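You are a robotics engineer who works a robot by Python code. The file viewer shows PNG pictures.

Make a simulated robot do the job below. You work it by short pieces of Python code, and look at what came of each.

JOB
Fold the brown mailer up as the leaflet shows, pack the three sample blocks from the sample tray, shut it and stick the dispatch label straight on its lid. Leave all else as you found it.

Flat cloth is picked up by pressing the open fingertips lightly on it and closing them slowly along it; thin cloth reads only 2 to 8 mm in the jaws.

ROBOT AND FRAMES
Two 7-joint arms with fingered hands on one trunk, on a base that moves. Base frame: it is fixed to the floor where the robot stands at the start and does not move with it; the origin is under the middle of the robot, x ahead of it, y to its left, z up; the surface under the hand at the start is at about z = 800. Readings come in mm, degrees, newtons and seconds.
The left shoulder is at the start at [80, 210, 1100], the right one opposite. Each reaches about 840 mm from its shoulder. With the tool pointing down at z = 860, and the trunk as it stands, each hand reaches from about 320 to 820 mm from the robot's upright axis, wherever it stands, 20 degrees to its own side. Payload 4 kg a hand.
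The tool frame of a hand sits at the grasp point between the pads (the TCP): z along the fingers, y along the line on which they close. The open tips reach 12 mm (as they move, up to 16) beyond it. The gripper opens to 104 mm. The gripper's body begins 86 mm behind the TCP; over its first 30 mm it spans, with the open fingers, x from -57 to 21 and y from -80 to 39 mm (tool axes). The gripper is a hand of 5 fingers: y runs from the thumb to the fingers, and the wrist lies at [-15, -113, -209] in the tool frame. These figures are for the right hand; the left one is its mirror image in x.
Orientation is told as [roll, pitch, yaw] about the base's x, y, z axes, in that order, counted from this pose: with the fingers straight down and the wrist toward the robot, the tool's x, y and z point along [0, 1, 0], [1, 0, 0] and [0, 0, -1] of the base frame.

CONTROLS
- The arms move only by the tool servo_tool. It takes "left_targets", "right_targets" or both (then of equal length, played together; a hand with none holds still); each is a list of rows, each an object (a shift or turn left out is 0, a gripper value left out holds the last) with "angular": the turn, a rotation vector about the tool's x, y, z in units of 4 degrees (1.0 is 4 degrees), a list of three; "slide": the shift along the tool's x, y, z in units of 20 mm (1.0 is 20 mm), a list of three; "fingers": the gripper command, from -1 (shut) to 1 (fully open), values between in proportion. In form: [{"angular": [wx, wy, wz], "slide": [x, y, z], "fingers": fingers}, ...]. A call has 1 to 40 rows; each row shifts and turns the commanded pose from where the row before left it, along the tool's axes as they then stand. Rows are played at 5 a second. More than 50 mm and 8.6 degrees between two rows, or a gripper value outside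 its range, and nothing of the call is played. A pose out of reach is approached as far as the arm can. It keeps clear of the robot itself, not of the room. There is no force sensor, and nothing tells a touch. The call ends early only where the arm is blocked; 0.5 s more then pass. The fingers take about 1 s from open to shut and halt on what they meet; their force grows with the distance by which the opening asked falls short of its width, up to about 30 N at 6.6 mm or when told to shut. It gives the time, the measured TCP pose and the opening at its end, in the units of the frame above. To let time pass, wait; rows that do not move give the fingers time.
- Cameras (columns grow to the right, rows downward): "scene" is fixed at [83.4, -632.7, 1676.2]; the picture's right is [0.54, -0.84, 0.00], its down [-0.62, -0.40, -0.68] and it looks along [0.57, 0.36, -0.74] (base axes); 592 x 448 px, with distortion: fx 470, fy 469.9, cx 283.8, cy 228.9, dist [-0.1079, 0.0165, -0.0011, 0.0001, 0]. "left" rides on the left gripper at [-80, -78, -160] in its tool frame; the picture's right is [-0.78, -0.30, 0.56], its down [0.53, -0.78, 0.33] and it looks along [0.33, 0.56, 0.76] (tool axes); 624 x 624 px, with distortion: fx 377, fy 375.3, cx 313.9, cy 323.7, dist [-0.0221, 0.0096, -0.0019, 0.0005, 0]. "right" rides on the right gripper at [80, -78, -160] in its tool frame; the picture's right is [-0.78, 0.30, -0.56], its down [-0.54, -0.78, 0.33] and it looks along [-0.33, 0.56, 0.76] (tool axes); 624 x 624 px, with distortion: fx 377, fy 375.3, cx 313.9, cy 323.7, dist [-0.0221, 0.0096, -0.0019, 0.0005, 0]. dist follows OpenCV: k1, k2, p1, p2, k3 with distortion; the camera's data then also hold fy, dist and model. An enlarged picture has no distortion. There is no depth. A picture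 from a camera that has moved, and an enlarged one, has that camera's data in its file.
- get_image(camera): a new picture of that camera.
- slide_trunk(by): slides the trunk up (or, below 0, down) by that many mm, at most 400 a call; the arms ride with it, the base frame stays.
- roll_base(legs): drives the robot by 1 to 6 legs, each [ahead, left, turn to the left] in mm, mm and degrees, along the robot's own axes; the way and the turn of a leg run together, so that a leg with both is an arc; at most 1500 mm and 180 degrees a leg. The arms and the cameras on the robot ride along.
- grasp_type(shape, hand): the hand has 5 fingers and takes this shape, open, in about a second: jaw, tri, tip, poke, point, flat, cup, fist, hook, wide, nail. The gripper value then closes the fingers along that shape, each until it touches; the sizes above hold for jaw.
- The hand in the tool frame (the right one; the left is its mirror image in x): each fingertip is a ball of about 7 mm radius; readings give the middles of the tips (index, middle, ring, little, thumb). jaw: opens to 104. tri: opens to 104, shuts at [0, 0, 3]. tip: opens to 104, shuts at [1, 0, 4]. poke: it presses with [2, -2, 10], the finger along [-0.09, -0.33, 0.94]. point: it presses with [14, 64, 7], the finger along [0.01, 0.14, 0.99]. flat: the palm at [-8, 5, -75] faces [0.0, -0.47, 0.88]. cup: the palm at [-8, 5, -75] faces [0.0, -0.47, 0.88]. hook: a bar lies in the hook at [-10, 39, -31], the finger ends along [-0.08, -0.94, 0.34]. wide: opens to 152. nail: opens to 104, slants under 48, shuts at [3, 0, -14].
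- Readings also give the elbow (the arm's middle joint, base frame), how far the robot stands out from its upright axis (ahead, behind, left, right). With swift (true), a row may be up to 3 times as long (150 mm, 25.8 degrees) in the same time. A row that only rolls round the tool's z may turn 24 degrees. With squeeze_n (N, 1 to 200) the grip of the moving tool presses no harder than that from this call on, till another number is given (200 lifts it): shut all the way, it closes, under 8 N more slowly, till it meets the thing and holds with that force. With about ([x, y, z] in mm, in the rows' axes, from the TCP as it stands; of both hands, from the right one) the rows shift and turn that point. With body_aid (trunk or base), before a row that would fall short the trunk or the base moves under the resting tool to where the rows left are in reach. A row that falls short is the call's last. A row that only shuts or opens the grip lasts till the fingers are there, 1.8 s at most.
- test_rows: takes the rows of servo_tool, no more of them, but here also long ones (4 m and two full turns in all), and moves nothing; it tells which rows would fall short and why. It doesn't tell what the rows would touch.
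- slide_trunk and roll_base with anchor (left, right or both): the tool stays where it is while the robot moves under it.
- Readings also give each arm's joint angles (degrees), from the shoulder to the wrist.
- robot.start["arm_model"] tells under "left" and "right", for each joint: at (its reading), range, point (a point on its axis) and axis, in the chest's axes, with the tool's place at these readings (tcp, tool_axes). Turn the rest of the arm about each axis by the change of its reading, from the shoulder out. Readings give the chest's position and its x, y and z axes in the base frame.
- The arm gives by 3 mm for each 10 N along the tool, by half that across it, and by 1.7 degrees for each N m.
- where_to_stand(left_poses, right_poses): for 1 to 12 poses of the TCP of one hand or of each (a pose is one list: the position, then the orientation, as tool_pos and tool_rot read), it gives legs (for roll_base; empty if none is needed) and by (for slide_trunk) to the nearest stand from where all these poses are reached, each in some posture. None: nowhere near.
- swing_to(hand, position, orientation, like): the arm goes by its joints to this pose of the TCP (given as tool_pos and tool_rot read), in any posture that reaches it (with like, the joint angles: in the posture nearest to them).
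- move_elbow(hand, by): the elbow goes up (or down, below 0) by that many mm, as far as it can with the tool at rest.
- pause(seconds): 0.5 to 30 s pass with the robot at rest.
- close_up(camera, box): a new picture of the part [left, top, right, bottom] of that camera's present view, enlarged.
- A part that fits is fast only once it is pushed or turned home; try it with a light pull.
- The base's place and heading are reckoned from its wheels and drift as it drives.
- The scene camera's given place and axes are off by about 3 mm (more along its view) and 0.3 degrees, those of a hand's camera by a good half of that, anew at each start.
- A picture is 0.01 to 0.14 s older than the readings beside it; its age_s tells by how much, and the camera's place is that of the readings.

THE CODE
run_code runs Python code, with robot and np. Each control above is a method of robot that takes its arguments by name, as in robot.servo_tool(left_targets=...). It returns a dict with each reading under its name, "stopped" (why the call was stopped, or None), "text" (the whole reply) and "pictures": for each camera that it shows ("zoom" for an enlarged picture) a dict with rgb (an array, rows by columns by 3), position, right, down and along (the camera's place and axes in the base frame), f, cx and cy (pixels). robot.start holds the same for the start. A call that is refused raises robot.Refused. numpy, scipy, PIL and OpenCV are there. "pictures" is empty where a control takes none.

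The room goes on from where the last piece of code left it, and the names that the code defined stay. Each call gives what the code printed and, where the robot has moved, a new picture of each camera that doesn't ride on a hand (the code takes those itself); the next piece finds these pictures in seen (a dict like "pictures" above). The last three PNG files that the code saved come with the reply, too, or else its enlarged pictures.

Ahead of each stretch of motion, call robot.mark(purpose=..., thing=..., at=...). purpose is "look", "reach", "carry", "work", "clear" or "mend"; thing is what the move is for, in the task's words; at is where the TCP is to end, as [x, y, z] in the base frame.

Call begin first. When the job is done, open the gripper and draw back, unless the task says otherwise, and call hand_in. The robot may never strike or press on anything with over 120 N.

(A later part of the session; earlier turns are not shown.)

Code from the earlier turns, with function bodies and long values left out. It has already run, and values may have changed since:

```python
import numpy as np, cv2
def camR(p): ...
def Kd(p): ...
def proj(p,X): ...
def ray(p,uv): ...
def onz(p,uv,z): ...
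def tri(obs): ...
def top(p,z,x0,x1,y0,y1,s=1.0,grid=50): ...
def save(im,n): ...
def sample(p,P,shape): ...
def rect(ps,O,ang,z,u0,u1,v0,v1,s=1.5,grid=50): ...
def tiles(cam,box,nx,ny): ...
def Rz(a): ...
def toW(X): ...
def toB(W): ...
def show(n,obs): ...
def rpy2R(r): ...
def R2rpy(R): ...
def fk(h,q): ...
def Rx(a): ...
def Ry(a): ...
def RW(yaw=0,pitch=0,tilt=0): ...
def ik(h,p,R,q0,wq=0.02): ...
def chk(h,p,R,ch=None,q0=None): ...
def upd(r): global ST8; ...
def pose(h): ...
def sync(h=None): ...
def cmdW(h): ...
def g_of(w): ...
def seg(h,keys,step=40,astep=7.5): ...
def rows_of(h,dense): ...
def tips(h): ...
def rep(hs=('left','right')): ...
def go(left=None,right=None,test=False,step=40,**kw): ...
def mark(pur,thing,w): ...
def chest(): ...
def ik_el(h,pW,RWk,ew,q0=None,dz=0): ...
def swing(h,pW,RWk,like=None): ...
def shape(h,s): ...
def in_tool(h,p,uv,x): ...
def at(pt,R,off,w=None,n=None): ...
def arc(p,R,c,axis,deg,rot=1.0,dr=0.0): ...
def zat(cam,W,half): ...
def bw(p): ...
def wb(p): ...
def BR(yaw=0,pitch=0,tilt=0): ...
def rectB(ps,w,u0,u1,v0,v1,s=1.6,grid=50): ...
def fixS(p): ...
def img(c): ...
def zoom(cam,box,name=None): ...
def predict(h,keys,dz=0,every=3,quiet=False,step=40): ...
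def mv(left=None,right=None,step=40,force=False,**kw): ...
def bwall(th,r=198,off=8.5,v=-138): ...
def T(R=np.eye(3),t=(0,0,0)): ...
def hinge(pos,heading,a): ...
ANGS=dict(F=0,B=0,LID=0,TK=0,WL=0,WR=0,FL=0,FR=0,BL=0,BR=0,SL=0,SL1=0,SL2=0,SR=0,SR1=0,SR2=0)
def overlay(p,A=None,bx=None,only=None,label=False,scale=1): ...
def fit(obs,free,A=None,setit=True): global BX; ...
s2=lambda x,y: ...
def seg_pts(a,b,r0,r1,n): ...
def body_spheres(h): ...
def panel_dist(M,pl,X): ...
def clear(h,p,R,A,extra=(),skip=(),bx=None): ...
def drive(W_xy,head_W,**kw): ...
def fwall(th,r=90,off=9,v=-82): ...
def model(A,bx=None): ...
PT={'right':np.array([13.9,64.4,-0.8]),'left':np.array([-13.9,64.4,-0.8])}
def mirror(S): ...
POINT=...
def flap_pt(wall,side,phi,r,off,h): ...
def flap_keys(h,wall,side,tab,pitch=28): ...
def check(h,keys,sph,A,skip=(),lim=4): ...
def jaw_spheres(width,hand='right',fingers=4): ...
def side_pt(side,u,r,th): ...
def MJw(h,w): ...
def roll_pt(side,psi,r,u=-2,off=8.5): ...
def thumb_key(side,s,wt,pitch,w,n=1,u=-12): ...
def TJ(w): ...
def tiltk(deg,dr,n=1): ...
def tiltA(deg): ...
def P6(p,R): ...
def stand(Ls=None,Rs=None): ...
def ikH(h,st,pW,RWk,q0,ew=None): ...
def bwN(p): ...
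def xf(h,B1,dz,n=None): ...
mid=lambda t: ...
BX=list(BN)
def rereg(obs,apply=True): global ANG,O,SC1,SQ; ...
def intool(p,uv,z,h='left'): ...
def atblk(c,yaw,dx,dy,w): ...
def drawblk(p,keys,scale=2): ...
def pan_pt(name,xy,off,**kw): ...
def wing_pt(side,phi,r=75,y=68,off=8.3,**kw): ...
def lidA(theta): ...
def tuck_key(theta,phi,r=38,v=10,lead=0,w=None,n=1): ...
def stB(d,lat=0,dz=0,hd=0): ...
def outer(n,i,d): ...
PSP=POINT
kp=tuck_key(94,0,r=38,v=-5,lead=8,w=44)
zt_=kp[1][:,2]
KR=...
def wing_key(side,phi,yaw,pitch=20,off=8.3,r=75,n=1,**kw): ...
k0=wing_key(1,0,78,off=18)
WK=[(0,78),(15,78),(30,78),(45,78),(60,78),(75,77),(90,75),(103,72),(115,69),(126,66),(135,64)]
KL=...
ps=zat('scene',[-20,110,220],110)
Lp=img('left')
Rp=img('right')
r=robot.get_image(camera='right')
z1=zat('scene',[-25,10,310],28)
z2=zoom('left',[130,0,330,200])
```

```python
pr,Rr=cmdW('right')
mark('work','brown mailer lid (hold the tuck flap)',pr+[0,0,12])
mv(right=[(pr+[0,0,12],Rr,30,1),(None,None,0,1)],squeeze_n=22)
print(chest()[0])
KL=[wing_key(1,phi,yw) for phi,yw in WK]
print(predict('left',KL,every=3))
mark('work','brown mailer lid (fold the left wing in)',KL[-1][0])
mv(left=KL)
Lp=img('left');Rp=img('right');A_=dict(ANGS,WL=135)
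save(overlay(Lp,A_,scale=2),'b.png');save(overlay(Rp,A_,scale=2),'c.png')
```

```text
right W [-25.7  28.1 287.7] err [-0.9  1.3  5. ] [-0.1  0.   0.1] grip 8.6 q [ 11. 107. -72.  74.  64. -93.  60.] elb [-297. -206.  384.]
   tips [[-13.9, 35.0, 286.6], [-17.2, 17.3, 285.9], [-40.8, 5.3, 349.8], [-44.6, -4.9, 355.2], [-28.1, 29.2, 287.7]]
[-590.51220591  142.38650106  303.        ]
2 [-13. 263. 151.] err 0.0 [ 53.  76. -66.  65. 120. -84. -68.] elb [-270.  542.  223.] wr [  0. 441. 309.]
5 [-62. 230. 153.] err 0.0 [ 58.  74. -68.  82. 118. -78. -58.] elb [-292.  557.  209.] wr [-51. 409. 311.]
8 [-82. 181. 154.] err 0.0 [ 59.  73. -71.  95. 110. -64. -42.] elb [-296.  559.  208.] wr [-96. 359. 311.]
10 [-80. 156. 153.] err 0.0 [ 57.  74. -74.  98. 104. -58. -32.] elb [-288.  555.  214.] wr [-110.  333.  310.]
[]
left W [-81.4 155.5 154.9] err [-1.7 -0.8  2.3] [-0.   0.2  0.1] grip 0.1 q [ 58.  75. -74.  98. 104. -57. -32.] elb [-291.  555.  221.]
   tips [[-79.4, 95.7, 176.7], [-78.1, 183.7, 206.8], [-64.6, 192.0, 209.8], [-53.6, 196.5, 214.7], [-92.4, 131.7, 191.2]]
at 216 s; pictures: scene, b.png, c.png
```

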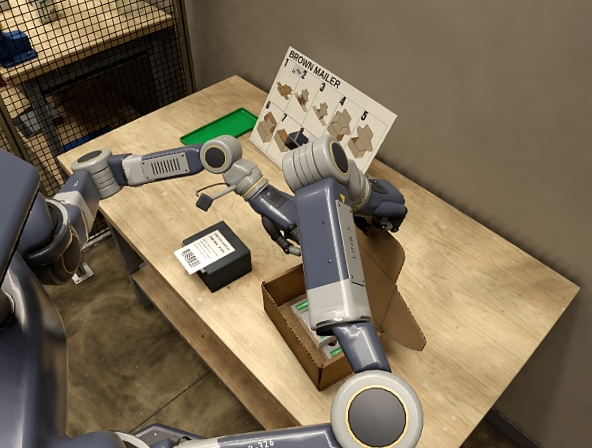

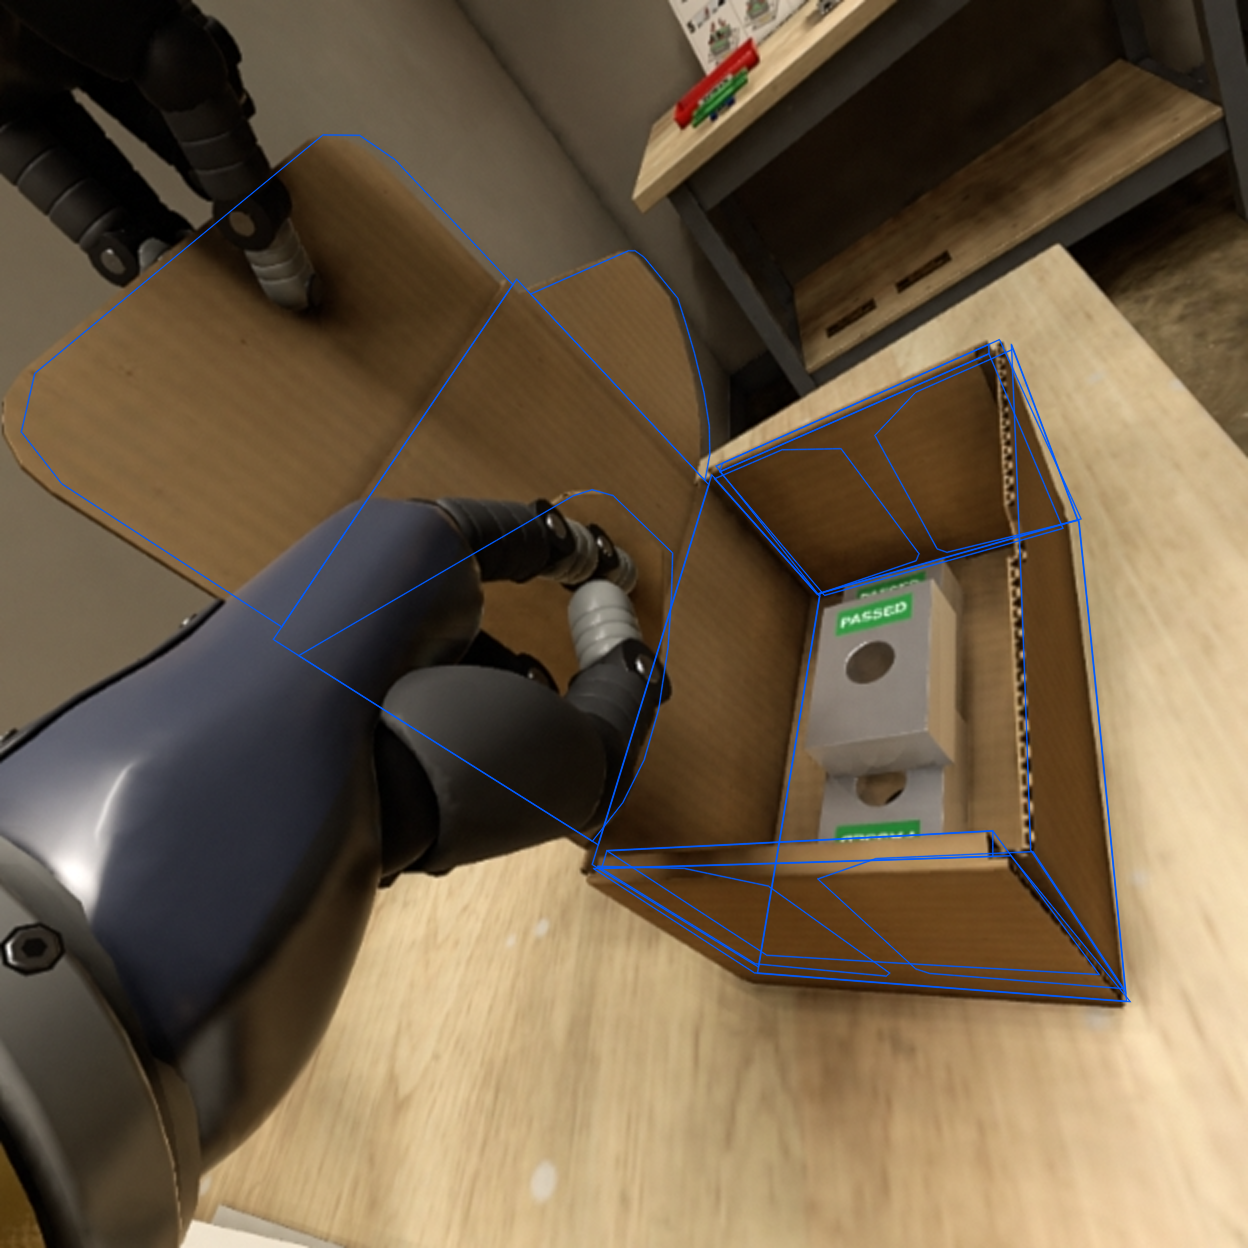

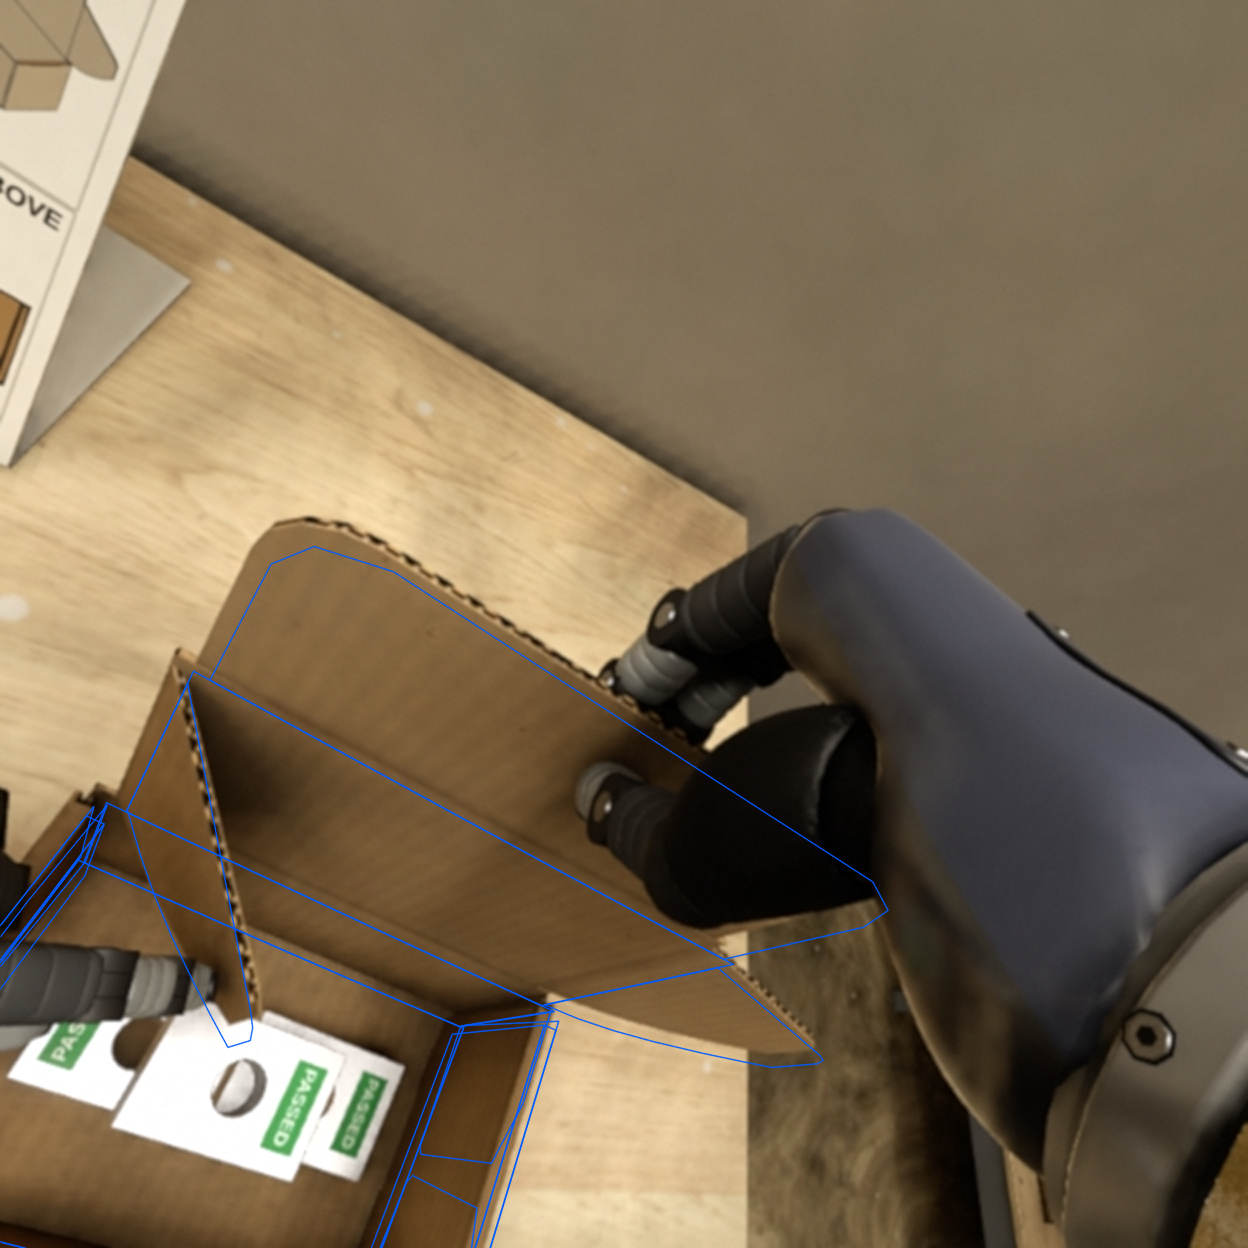

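```python
KL=[wing_key(1,phi,yw) for phi,yw in [(120,68),(104,72),(88,75),(72,77)]]
mark('clear','brown mailer lid (left wing)',KL[-1][0])
mv(left=KL)
Lp=img('left');Rp=img('right');A_=dict(ANGS,WL=92)
save(overlay(Lp,A_,scale=2),'b.png');save(overlay(Rp,A_,scale=2),'c.png')
```

```text
left W [-60.8 233.2 155.5] err [-1.2 -0.4  2.2] [-0.3 -0.2  0.1] grip 96.0 q [ 59.  73. -67.  81. 118. -78. -58.] elb [-297.  551.  210.]
   tips [[-72.8, 174.5, 177.4], [-51.6, 260.3, 207.4], [-36.6, 265.3, 210.4], [-24.9, 267.2, 215.4], [-77.0, 212.7, 191.8]]
at 217 s; pictures: scene, b.png, c.png
```

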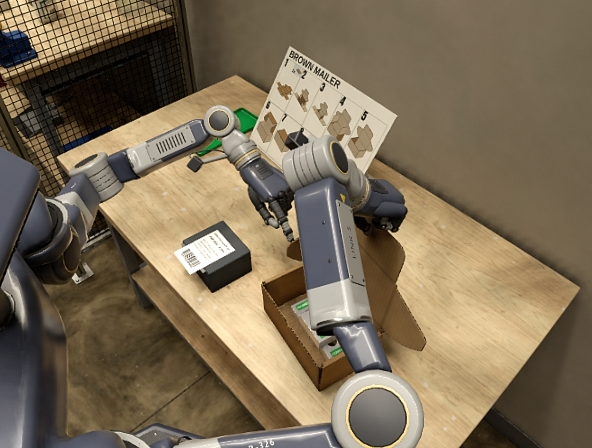

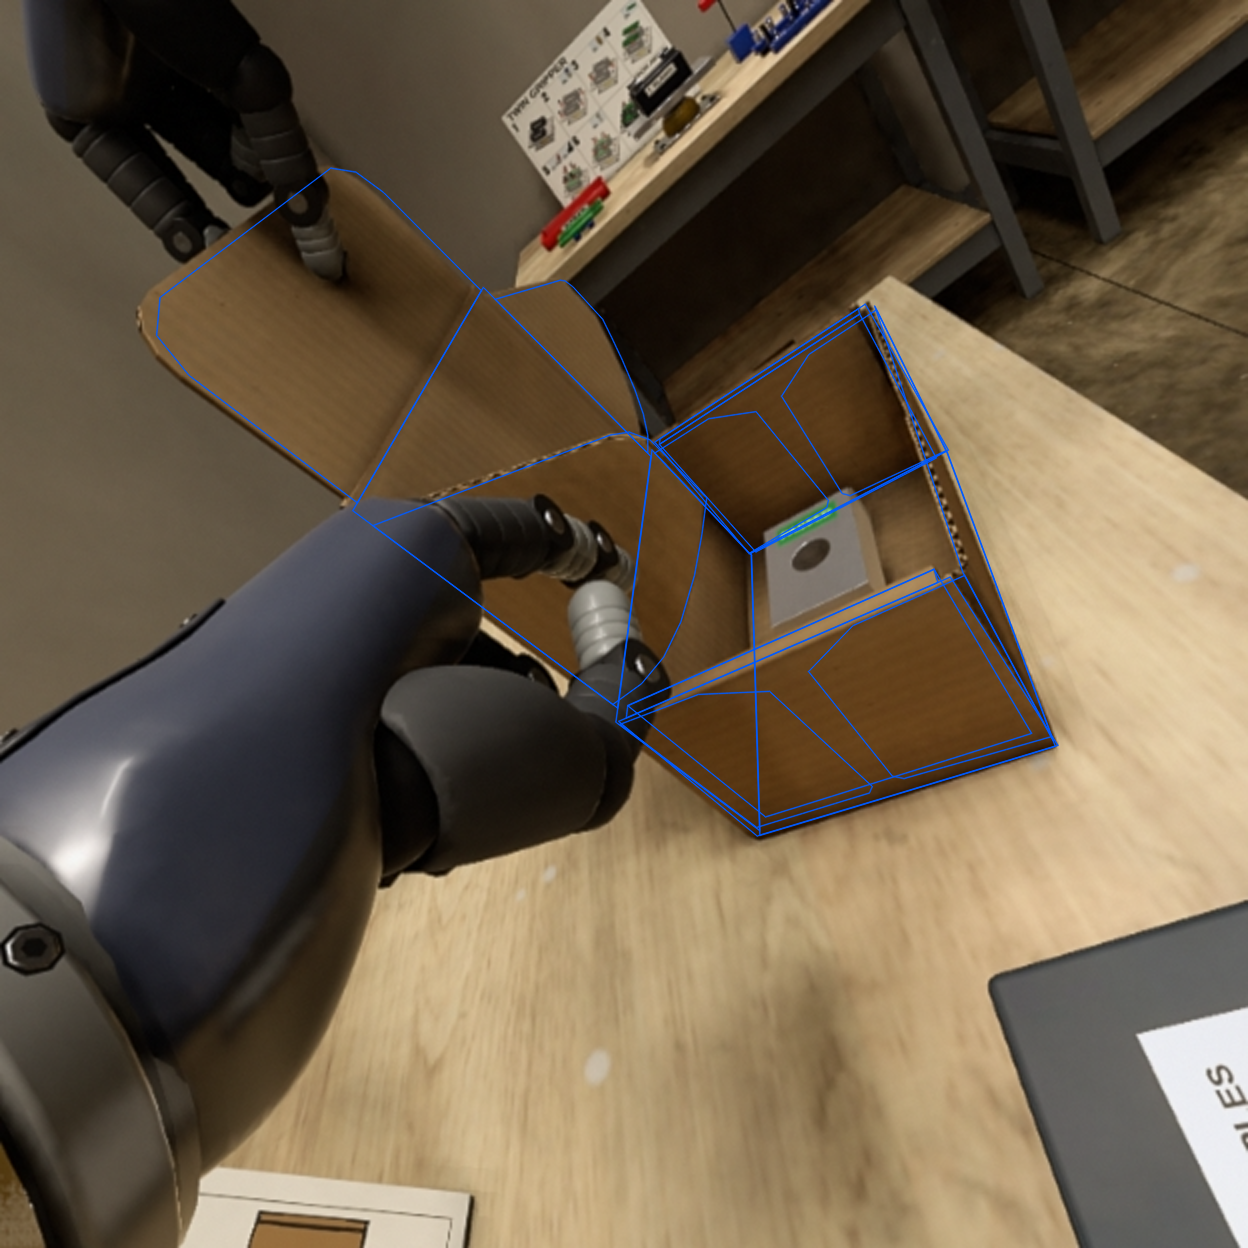

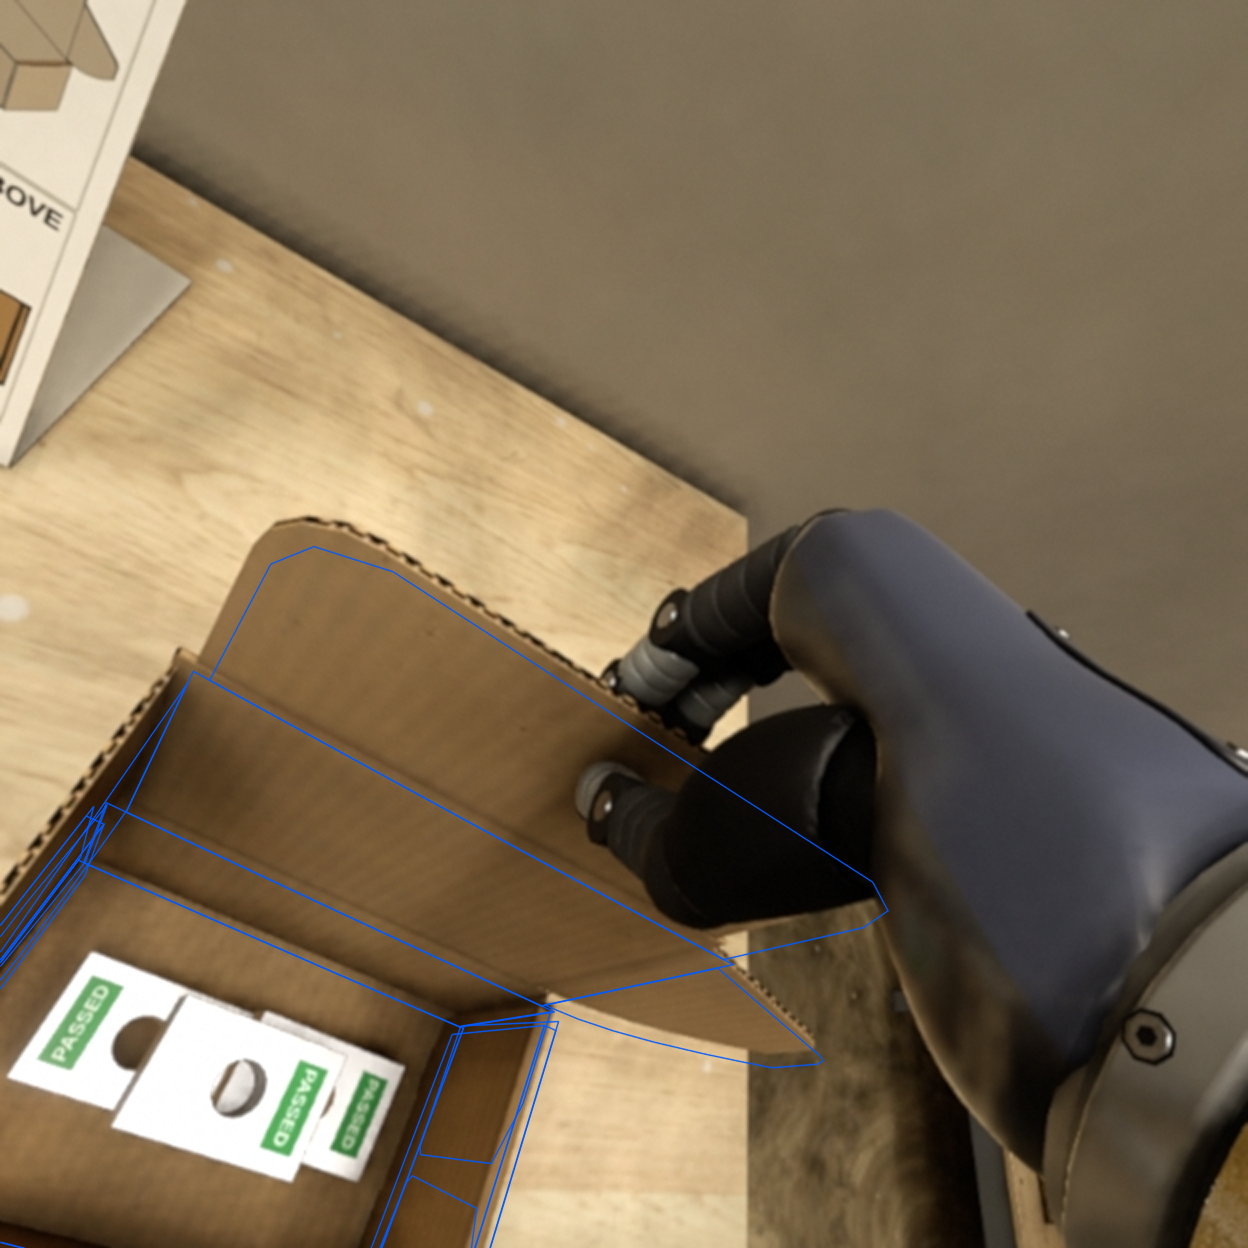

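```python
zr=zoom('right',[0,310,170,480]);save(cv2.resize(zr['rgb'],None,fx=2,fy=2,interpolation=cv2.INTER_CUBIC),'a.png')
for a in (82,85,88,91,94):
    pl_=model(dict(ANGS,WL=a))['WL'][1];uv=(proj(zr,toB(pl_[[10,9]]))+.5)*2-.5;d=uv[1]-uv[0];print(a,uv.round(),round(d[0]/d[1],3))
pl_=model(ANGS)['LID'][1];uv=(proj(zr,toB(pl_[[2,1]]))+.5)*2-.5;d=uv[1]-uv[0];print(uv.round(),round(d[1]/d[0],3))
```

```text
82 [[ 690.  230.]
 [-449. 1380.]] -0.99
85 [[ 690.  230.]
 [-375. 1417.]] -0.897
88 [[ 690.  230.]
 [-298. 1449.]] -0.811
91 [[ 690.  230.]
 [-219. 1477.]] -0.729
94 [[ 690.  230.]
 [-138. 1500.]] -0.652
[[ 712.  185.]
 [2658. 1245.]] 0.545
at 217 s; pictures: a.png
```

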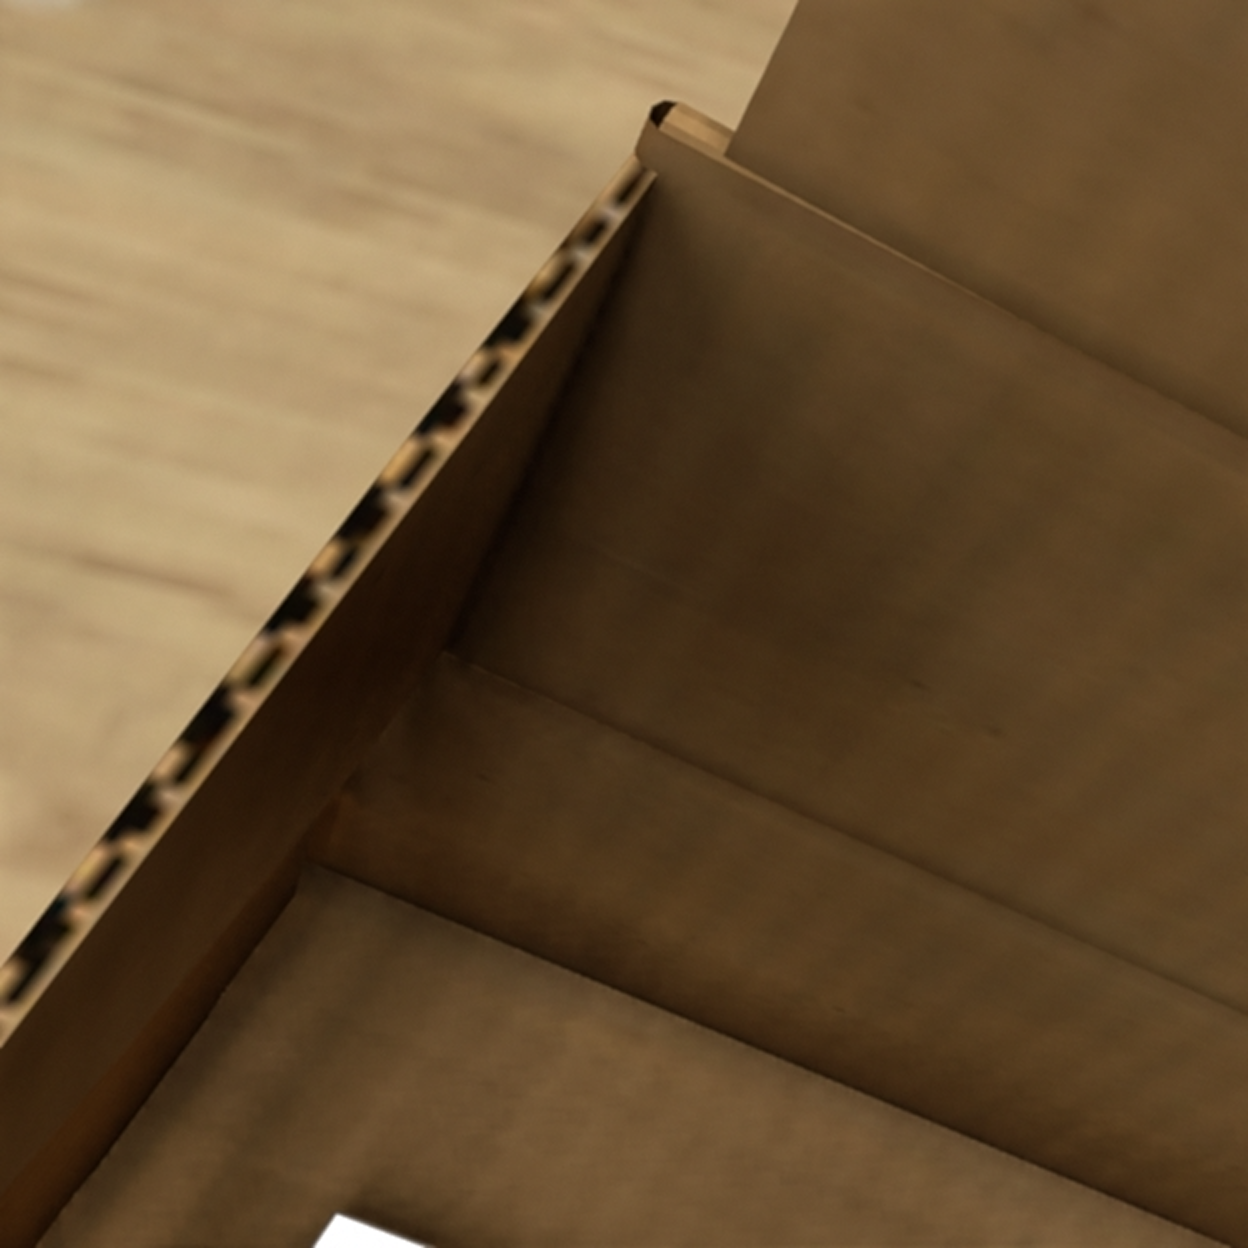

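```python
ANGS['WL']=89.5
def tk(theta,phi,lead=8,w=None,n=1):
    k=tuck_key(theta,phi,r=55,v=-5,lead=lead,w=w,n=n);return (k[0]-[0,0,4.5],)+k[1:]
TP=[(96,7),(98,15),(100,24),(103,34),(105,43),(107,52),(109,61),(111,70),(113,79),(115,88),(117,96),(118,103)]
KR=[tk(t,p,8 if p<80 else 6) for t,p in TP]
print(predict('right',KR,every=2))
for (t,p),k in list(zip(TP,KR))[5::2]: print(t,p,wb(k[0]).round(),clear('right',k[0],k[1],dict(ANGS,LID=lidA(t),TK=p),(),skip=('TK',)))
KL=[at(bw([50,150,188]),BR(-80,22),PT['left'],None,2),at(bw([112,140,205]),BR(-88,28),PT['left'],None,3)]
print(predict('left',KL,every=2))
mark('work','brown mailer lid (fold the tuck flap in)',KR[-1][0])
mv(left=KL,right=KR[:7])
Lp=img('left');ps=zat('scene',[-40,50,200],120);A_=dict(ANGS,LID=lidA(109),TK=61)
save(overlay(Lp,A_,scale=2),'b.png');save(overlay(ps,A_,scale=2),'a.png')
```

```text
1 [-25.  27. 282.] err 0.0 [ 15. 105. -75.  85.  55. -88.  68.] elb [-302. -223.  378.] wr [-189.   45.  455.]
3 [-27.  27. 277.] err 0.0 [ 17. 103. -80.  97.  39. -86.  80.] elb [-307. -235.  371.] wr [-227.   53.  405.]
5 [-30.  28. 268.] err 0.0 [ 18. 100. -89. 105.  20. -87.  92.] elb [-306. -237.  359.] wr [-254.   58.  344.]
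7 [-31.  28. 256.] err 0.0 [  16.   96. -101.  108.   -1.  -92.  103.] elb [-299. -230.  342.] wr [-267.   61.  275.]
9 [-31.  28. 241.] err 0.0 [  13.   92. -112.  105.  -18.  -98.  111.] elb [-290. -217.  322.] wr [-265.   60.  210.]
11 [-29.  28. 228.] err 0.0 [  10.   87. -122.   97.  -32. -105.  118.] elb [-281. -200.  300.] wr [-252.   58.  148.]
[]
107 52 [ 78.  -5. 268.] [('WL', (125, [2.0, -38.0, -100.0])), ('LID', (127, [-10.0, 24.0, -88.0])), ('WR', (141, [-42.0, 24.0, -88.0]))]
111 70 [ 76.  -5. 256.] [('WL', (106, [2.0, -38.0, -100.0])), ('LID', (128, [-26.0, 24.0, -88.0])), ('F', (138, [-15.0, -113.0, -209.0]))]
115 88 [ 77.  -5. 241.] [('F', (82, [-15.0, -113.0, -209.0])), ('WL', (96, [2.0, -38.0, -100.0])), ('SL', (106, [84.0, -85.0, -170.0]))]
118 103 [ 79.  -5. 228.] [('F', (30, [-15.0, -113.0, -209.0])), ('SL', (56, [84.0, -85.0, -170.0])), ('SL1', (56, [84.0, -85.0, -170.0]))]
1 [-10. 245. 163.] err 0.0 [ 50.  77. -65.  63. 122. -85. -69.] elb [-259.  531.  227.] wr [ 10. 428. 315.]
3 [ 34. 226. 170.] err 0.0 [ 37.  81. -62.  39. 125. -93. -80.] elb [-216.  479.  248.] wr [ 72. 417. 309.]
4 [ 56. 217. 174.] err 0.1 [ 28.  85. -61.  22. 126. -99. -88.] elb [-193.  438.  268.] wr [104. 410. 305.]
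[]
left W [ 56.1 216.4 175.2] err [ 0.2 -0.8  1.3] [-0.1  0.3  0. ] grip 96.0 q [  28.   85.  -60.   22.  126. -100.  -88.] elb [-196.  434.  267.]
   tips [[33.3, 164.1, 204.9], [71.8, 247.8, 222.9], [87.6, 250.2, 225.1], [99.6, 250.5, 229.8], [37.3, 204.4, 214.0]]
right W [-32.   29.2 272. ] err [-1.   1.1  9.6] [-0.1 -0.9  0.3] grip 7.6 q [ 17. 100. -95. 108.  10. -90.  98.] elb [-312. -234.  360.]
   tips [[-21.6, 34.0, 279.5], [-23.8, 21.0, 279.6], [-89.3, 14.8, 308.8], [-96.8, 4.5, 311.7], [-31.0, 31.3, 271.9]]
at 219 s; pictures: scene, b.png, a.png
```

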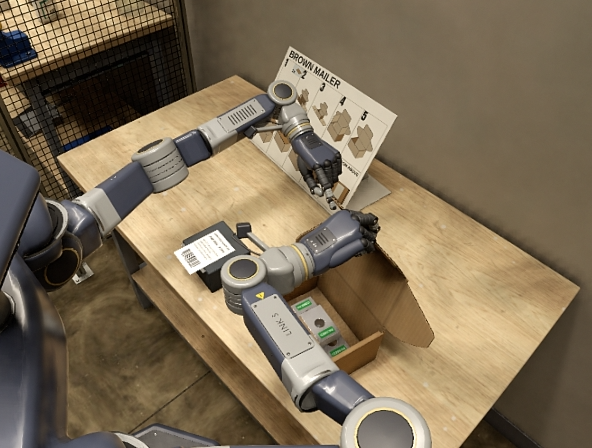

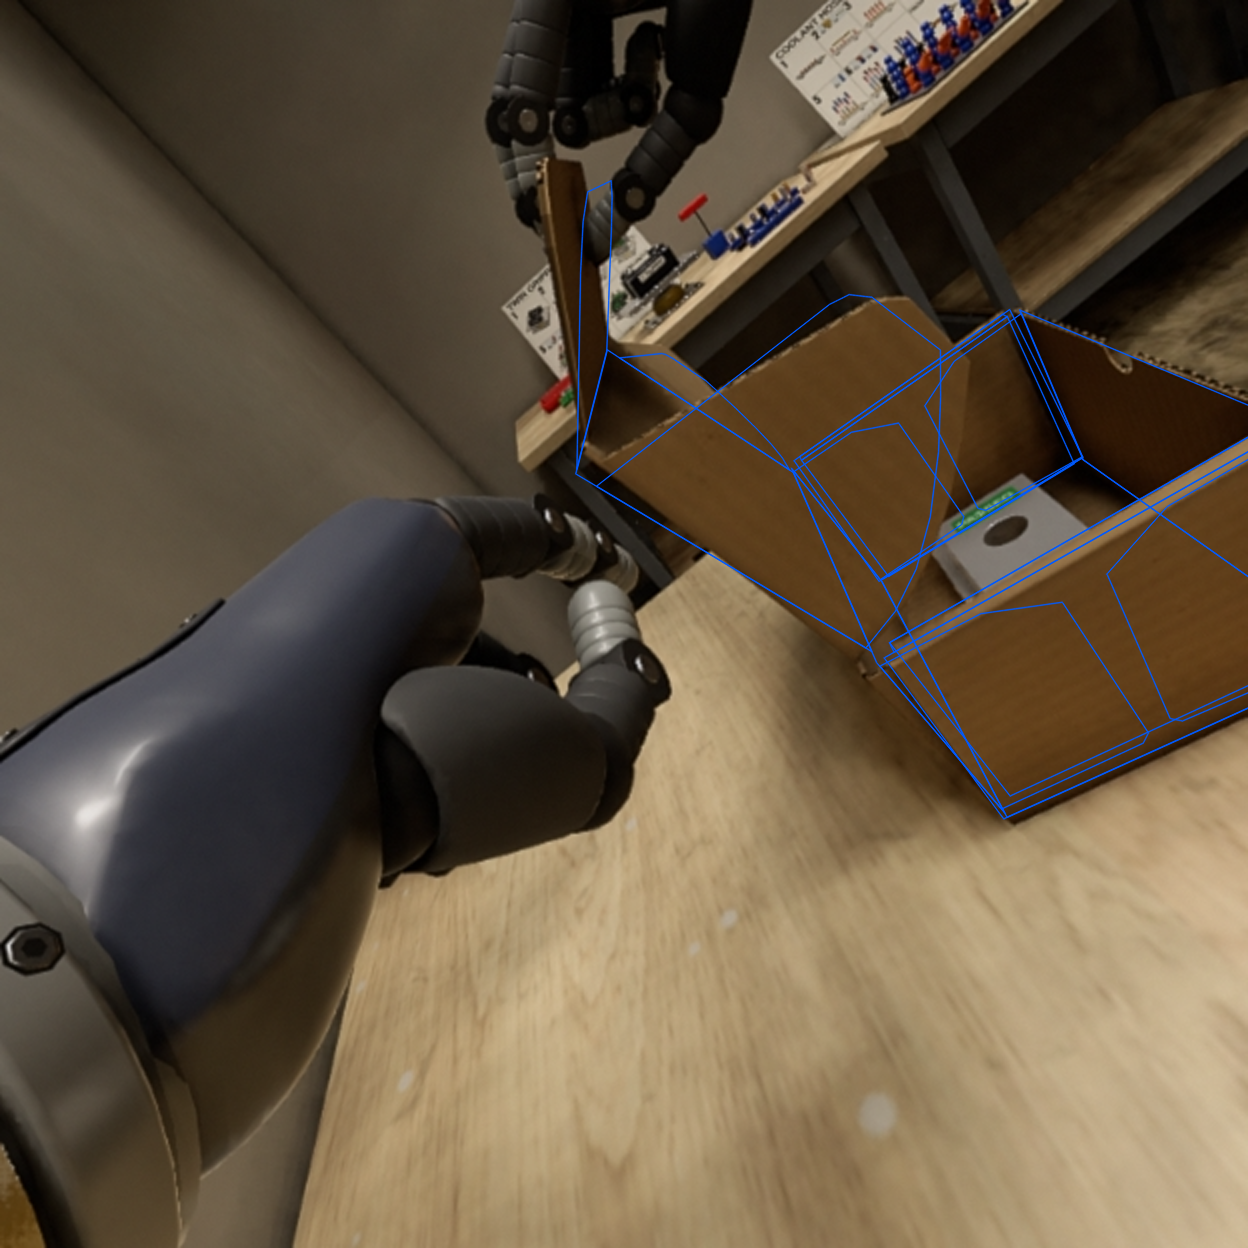

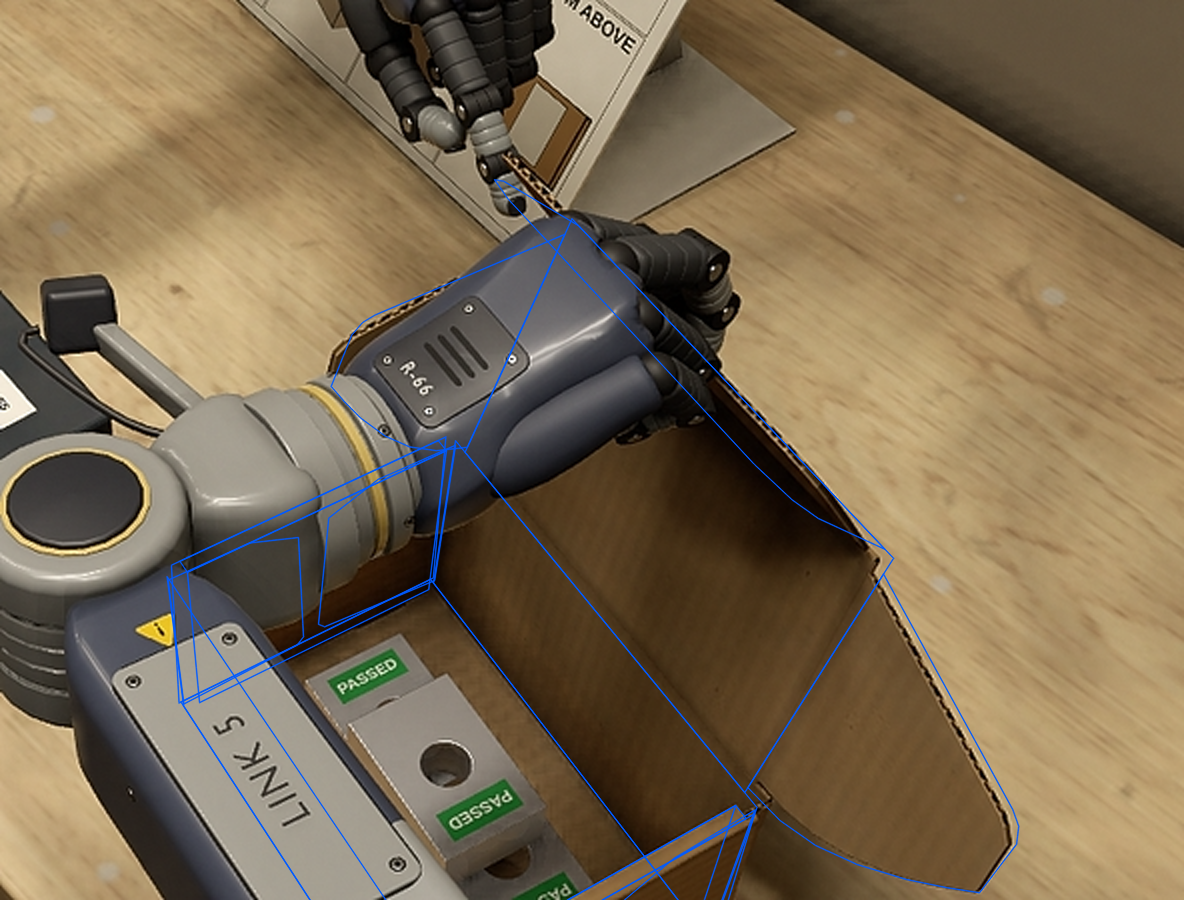

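```python
A0=dict(ANGS);B0=list(BX)
ANGS.update(LID=lidA(106),TK=48)
obs=[(Lp,'LID',2,s2(586,446)),(Lp,'TK',5,s2(543,162)),(Lp,'WL',6,s2(968,360)),(Lp,'B',2,s2(864,672)),(Lp,'base',2,s2(1010,820)),(Lp,'F',2,s2(1020,310)),(ps,'LID',1,s2(877,562)),(ps,'B',1,s2(768,797)),(ps,'WR',6,s2(980,890))]
fit(obs,['u','v','B','LID','TK'])
print(180-ANGS['B']-ANGS['LID']);print(wb(tips('right')).round(1))
save(overlay(Lp,scale=2),'b.png')
```

```text
{'u': np.float64(-105.2), 'v': np.float64(48.7), 'B': np.float64(84.1), 'LID': np.float64(-5.3), 'TK': np.float64(40.7)} res mm [2.5 7.3 3.  0.3 1.9 0.4 2.7 1.3 1.8]
101.22829839332563
[[ 84.9   2.3 279.5]
 [ 85.3 -10.9 279.6]
 [ 22.3 -30.1 308.8]
 [ 17.1 -41.7 311.7]
 [ 76.2  -2.2 271.9]]
at 219 s; pictures: b.png
```

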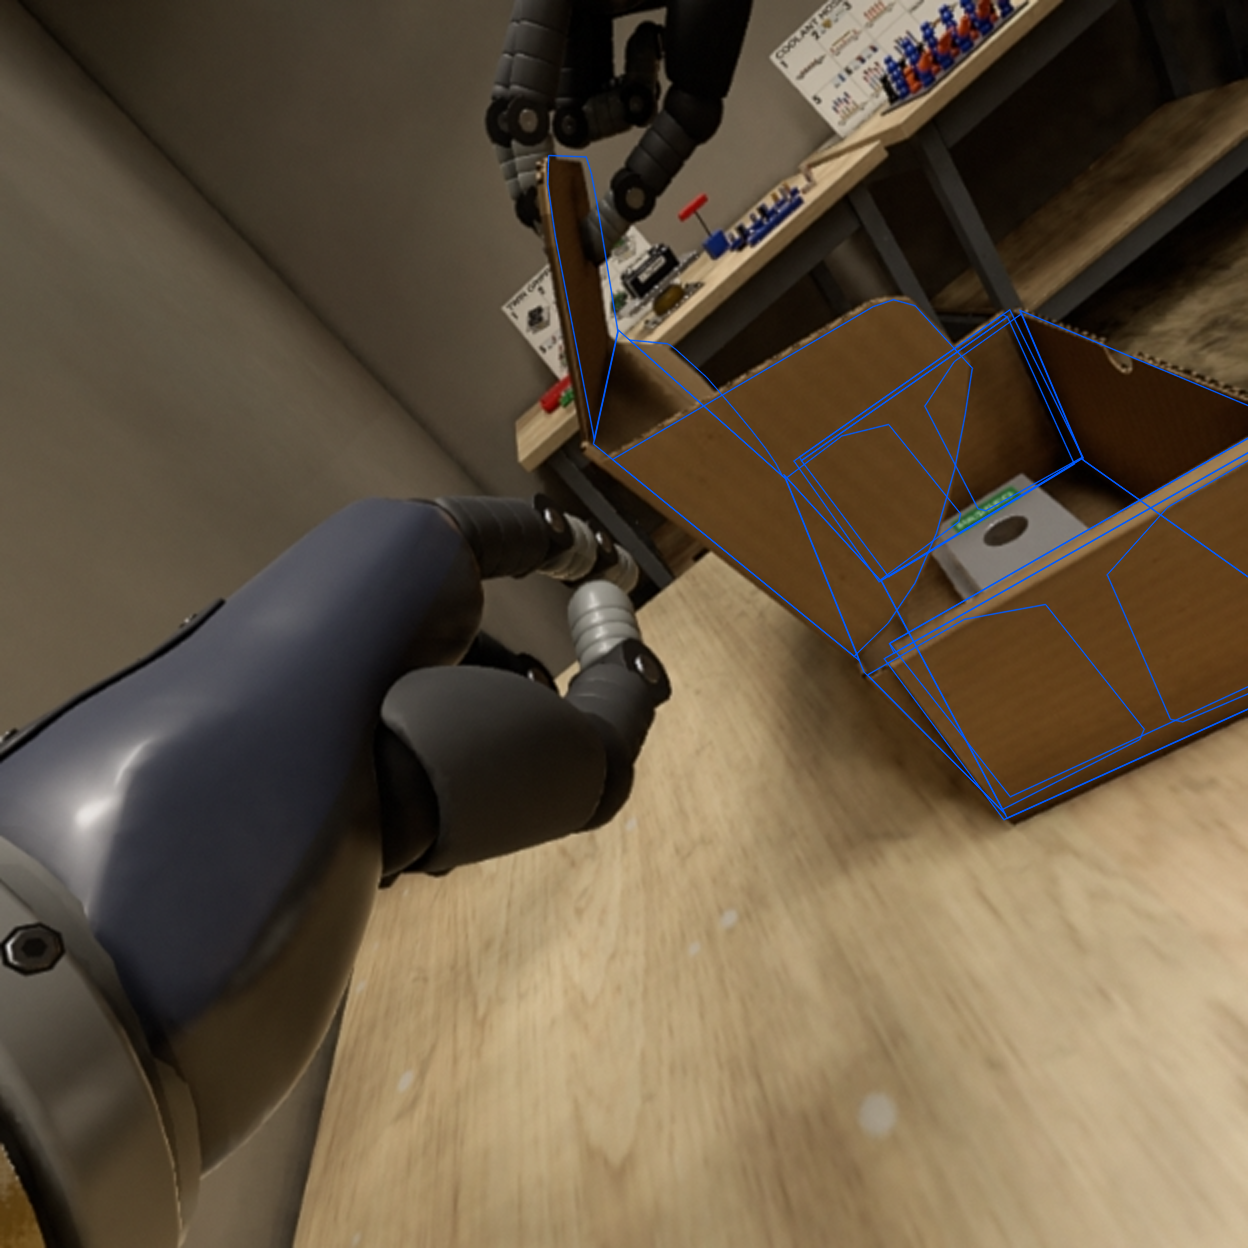

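```python
ANGS.clear();ANGS.update(A0);BX=list(B0)
KR2=[(k[0]-[0,0,d],)+k[1:] for k,d in zip(KR[7:],(2,3,4,4,4))]
mv(right=KR2)
Lp=img('left');ps=zat('scene',[-40,50,200],120);A_=dict(ANGS,B=84.1,LID=180-84.1-115,TK=100)
print(wb(tips('right')).round(1))
save(overlay(Lp,A_,scale=2),'b.png');save(overlay(ps,A_,scale=2),'a.png')
```

```text
right W [-31.4  30.4 229.4] err [-2.6  2.8  5.7] [-0.1 -0.5  0.5] grip 7.7 q [  10.   86. -120.   98.  -34. -104.  116.] elb [-283. -203.  294.]
   tips [[-24.7, 37.6, 238.4], [-29.4, 19.5, 238.8], [-99.7, 18.2, 233.9], [-107.9, 7.9, 233.7], [-31.2, 30.7, 227.2]]
[[ 81.2   5.6 238.4]
 [ 80.2 -13.  238.8]
 [ 11.6 -28.4 233.9]
 [  5.7 -40.1 233.7]
 [ 76.2  -2.4 227.2]]
at 220 s; pictures: scene, b.png, a.png
```

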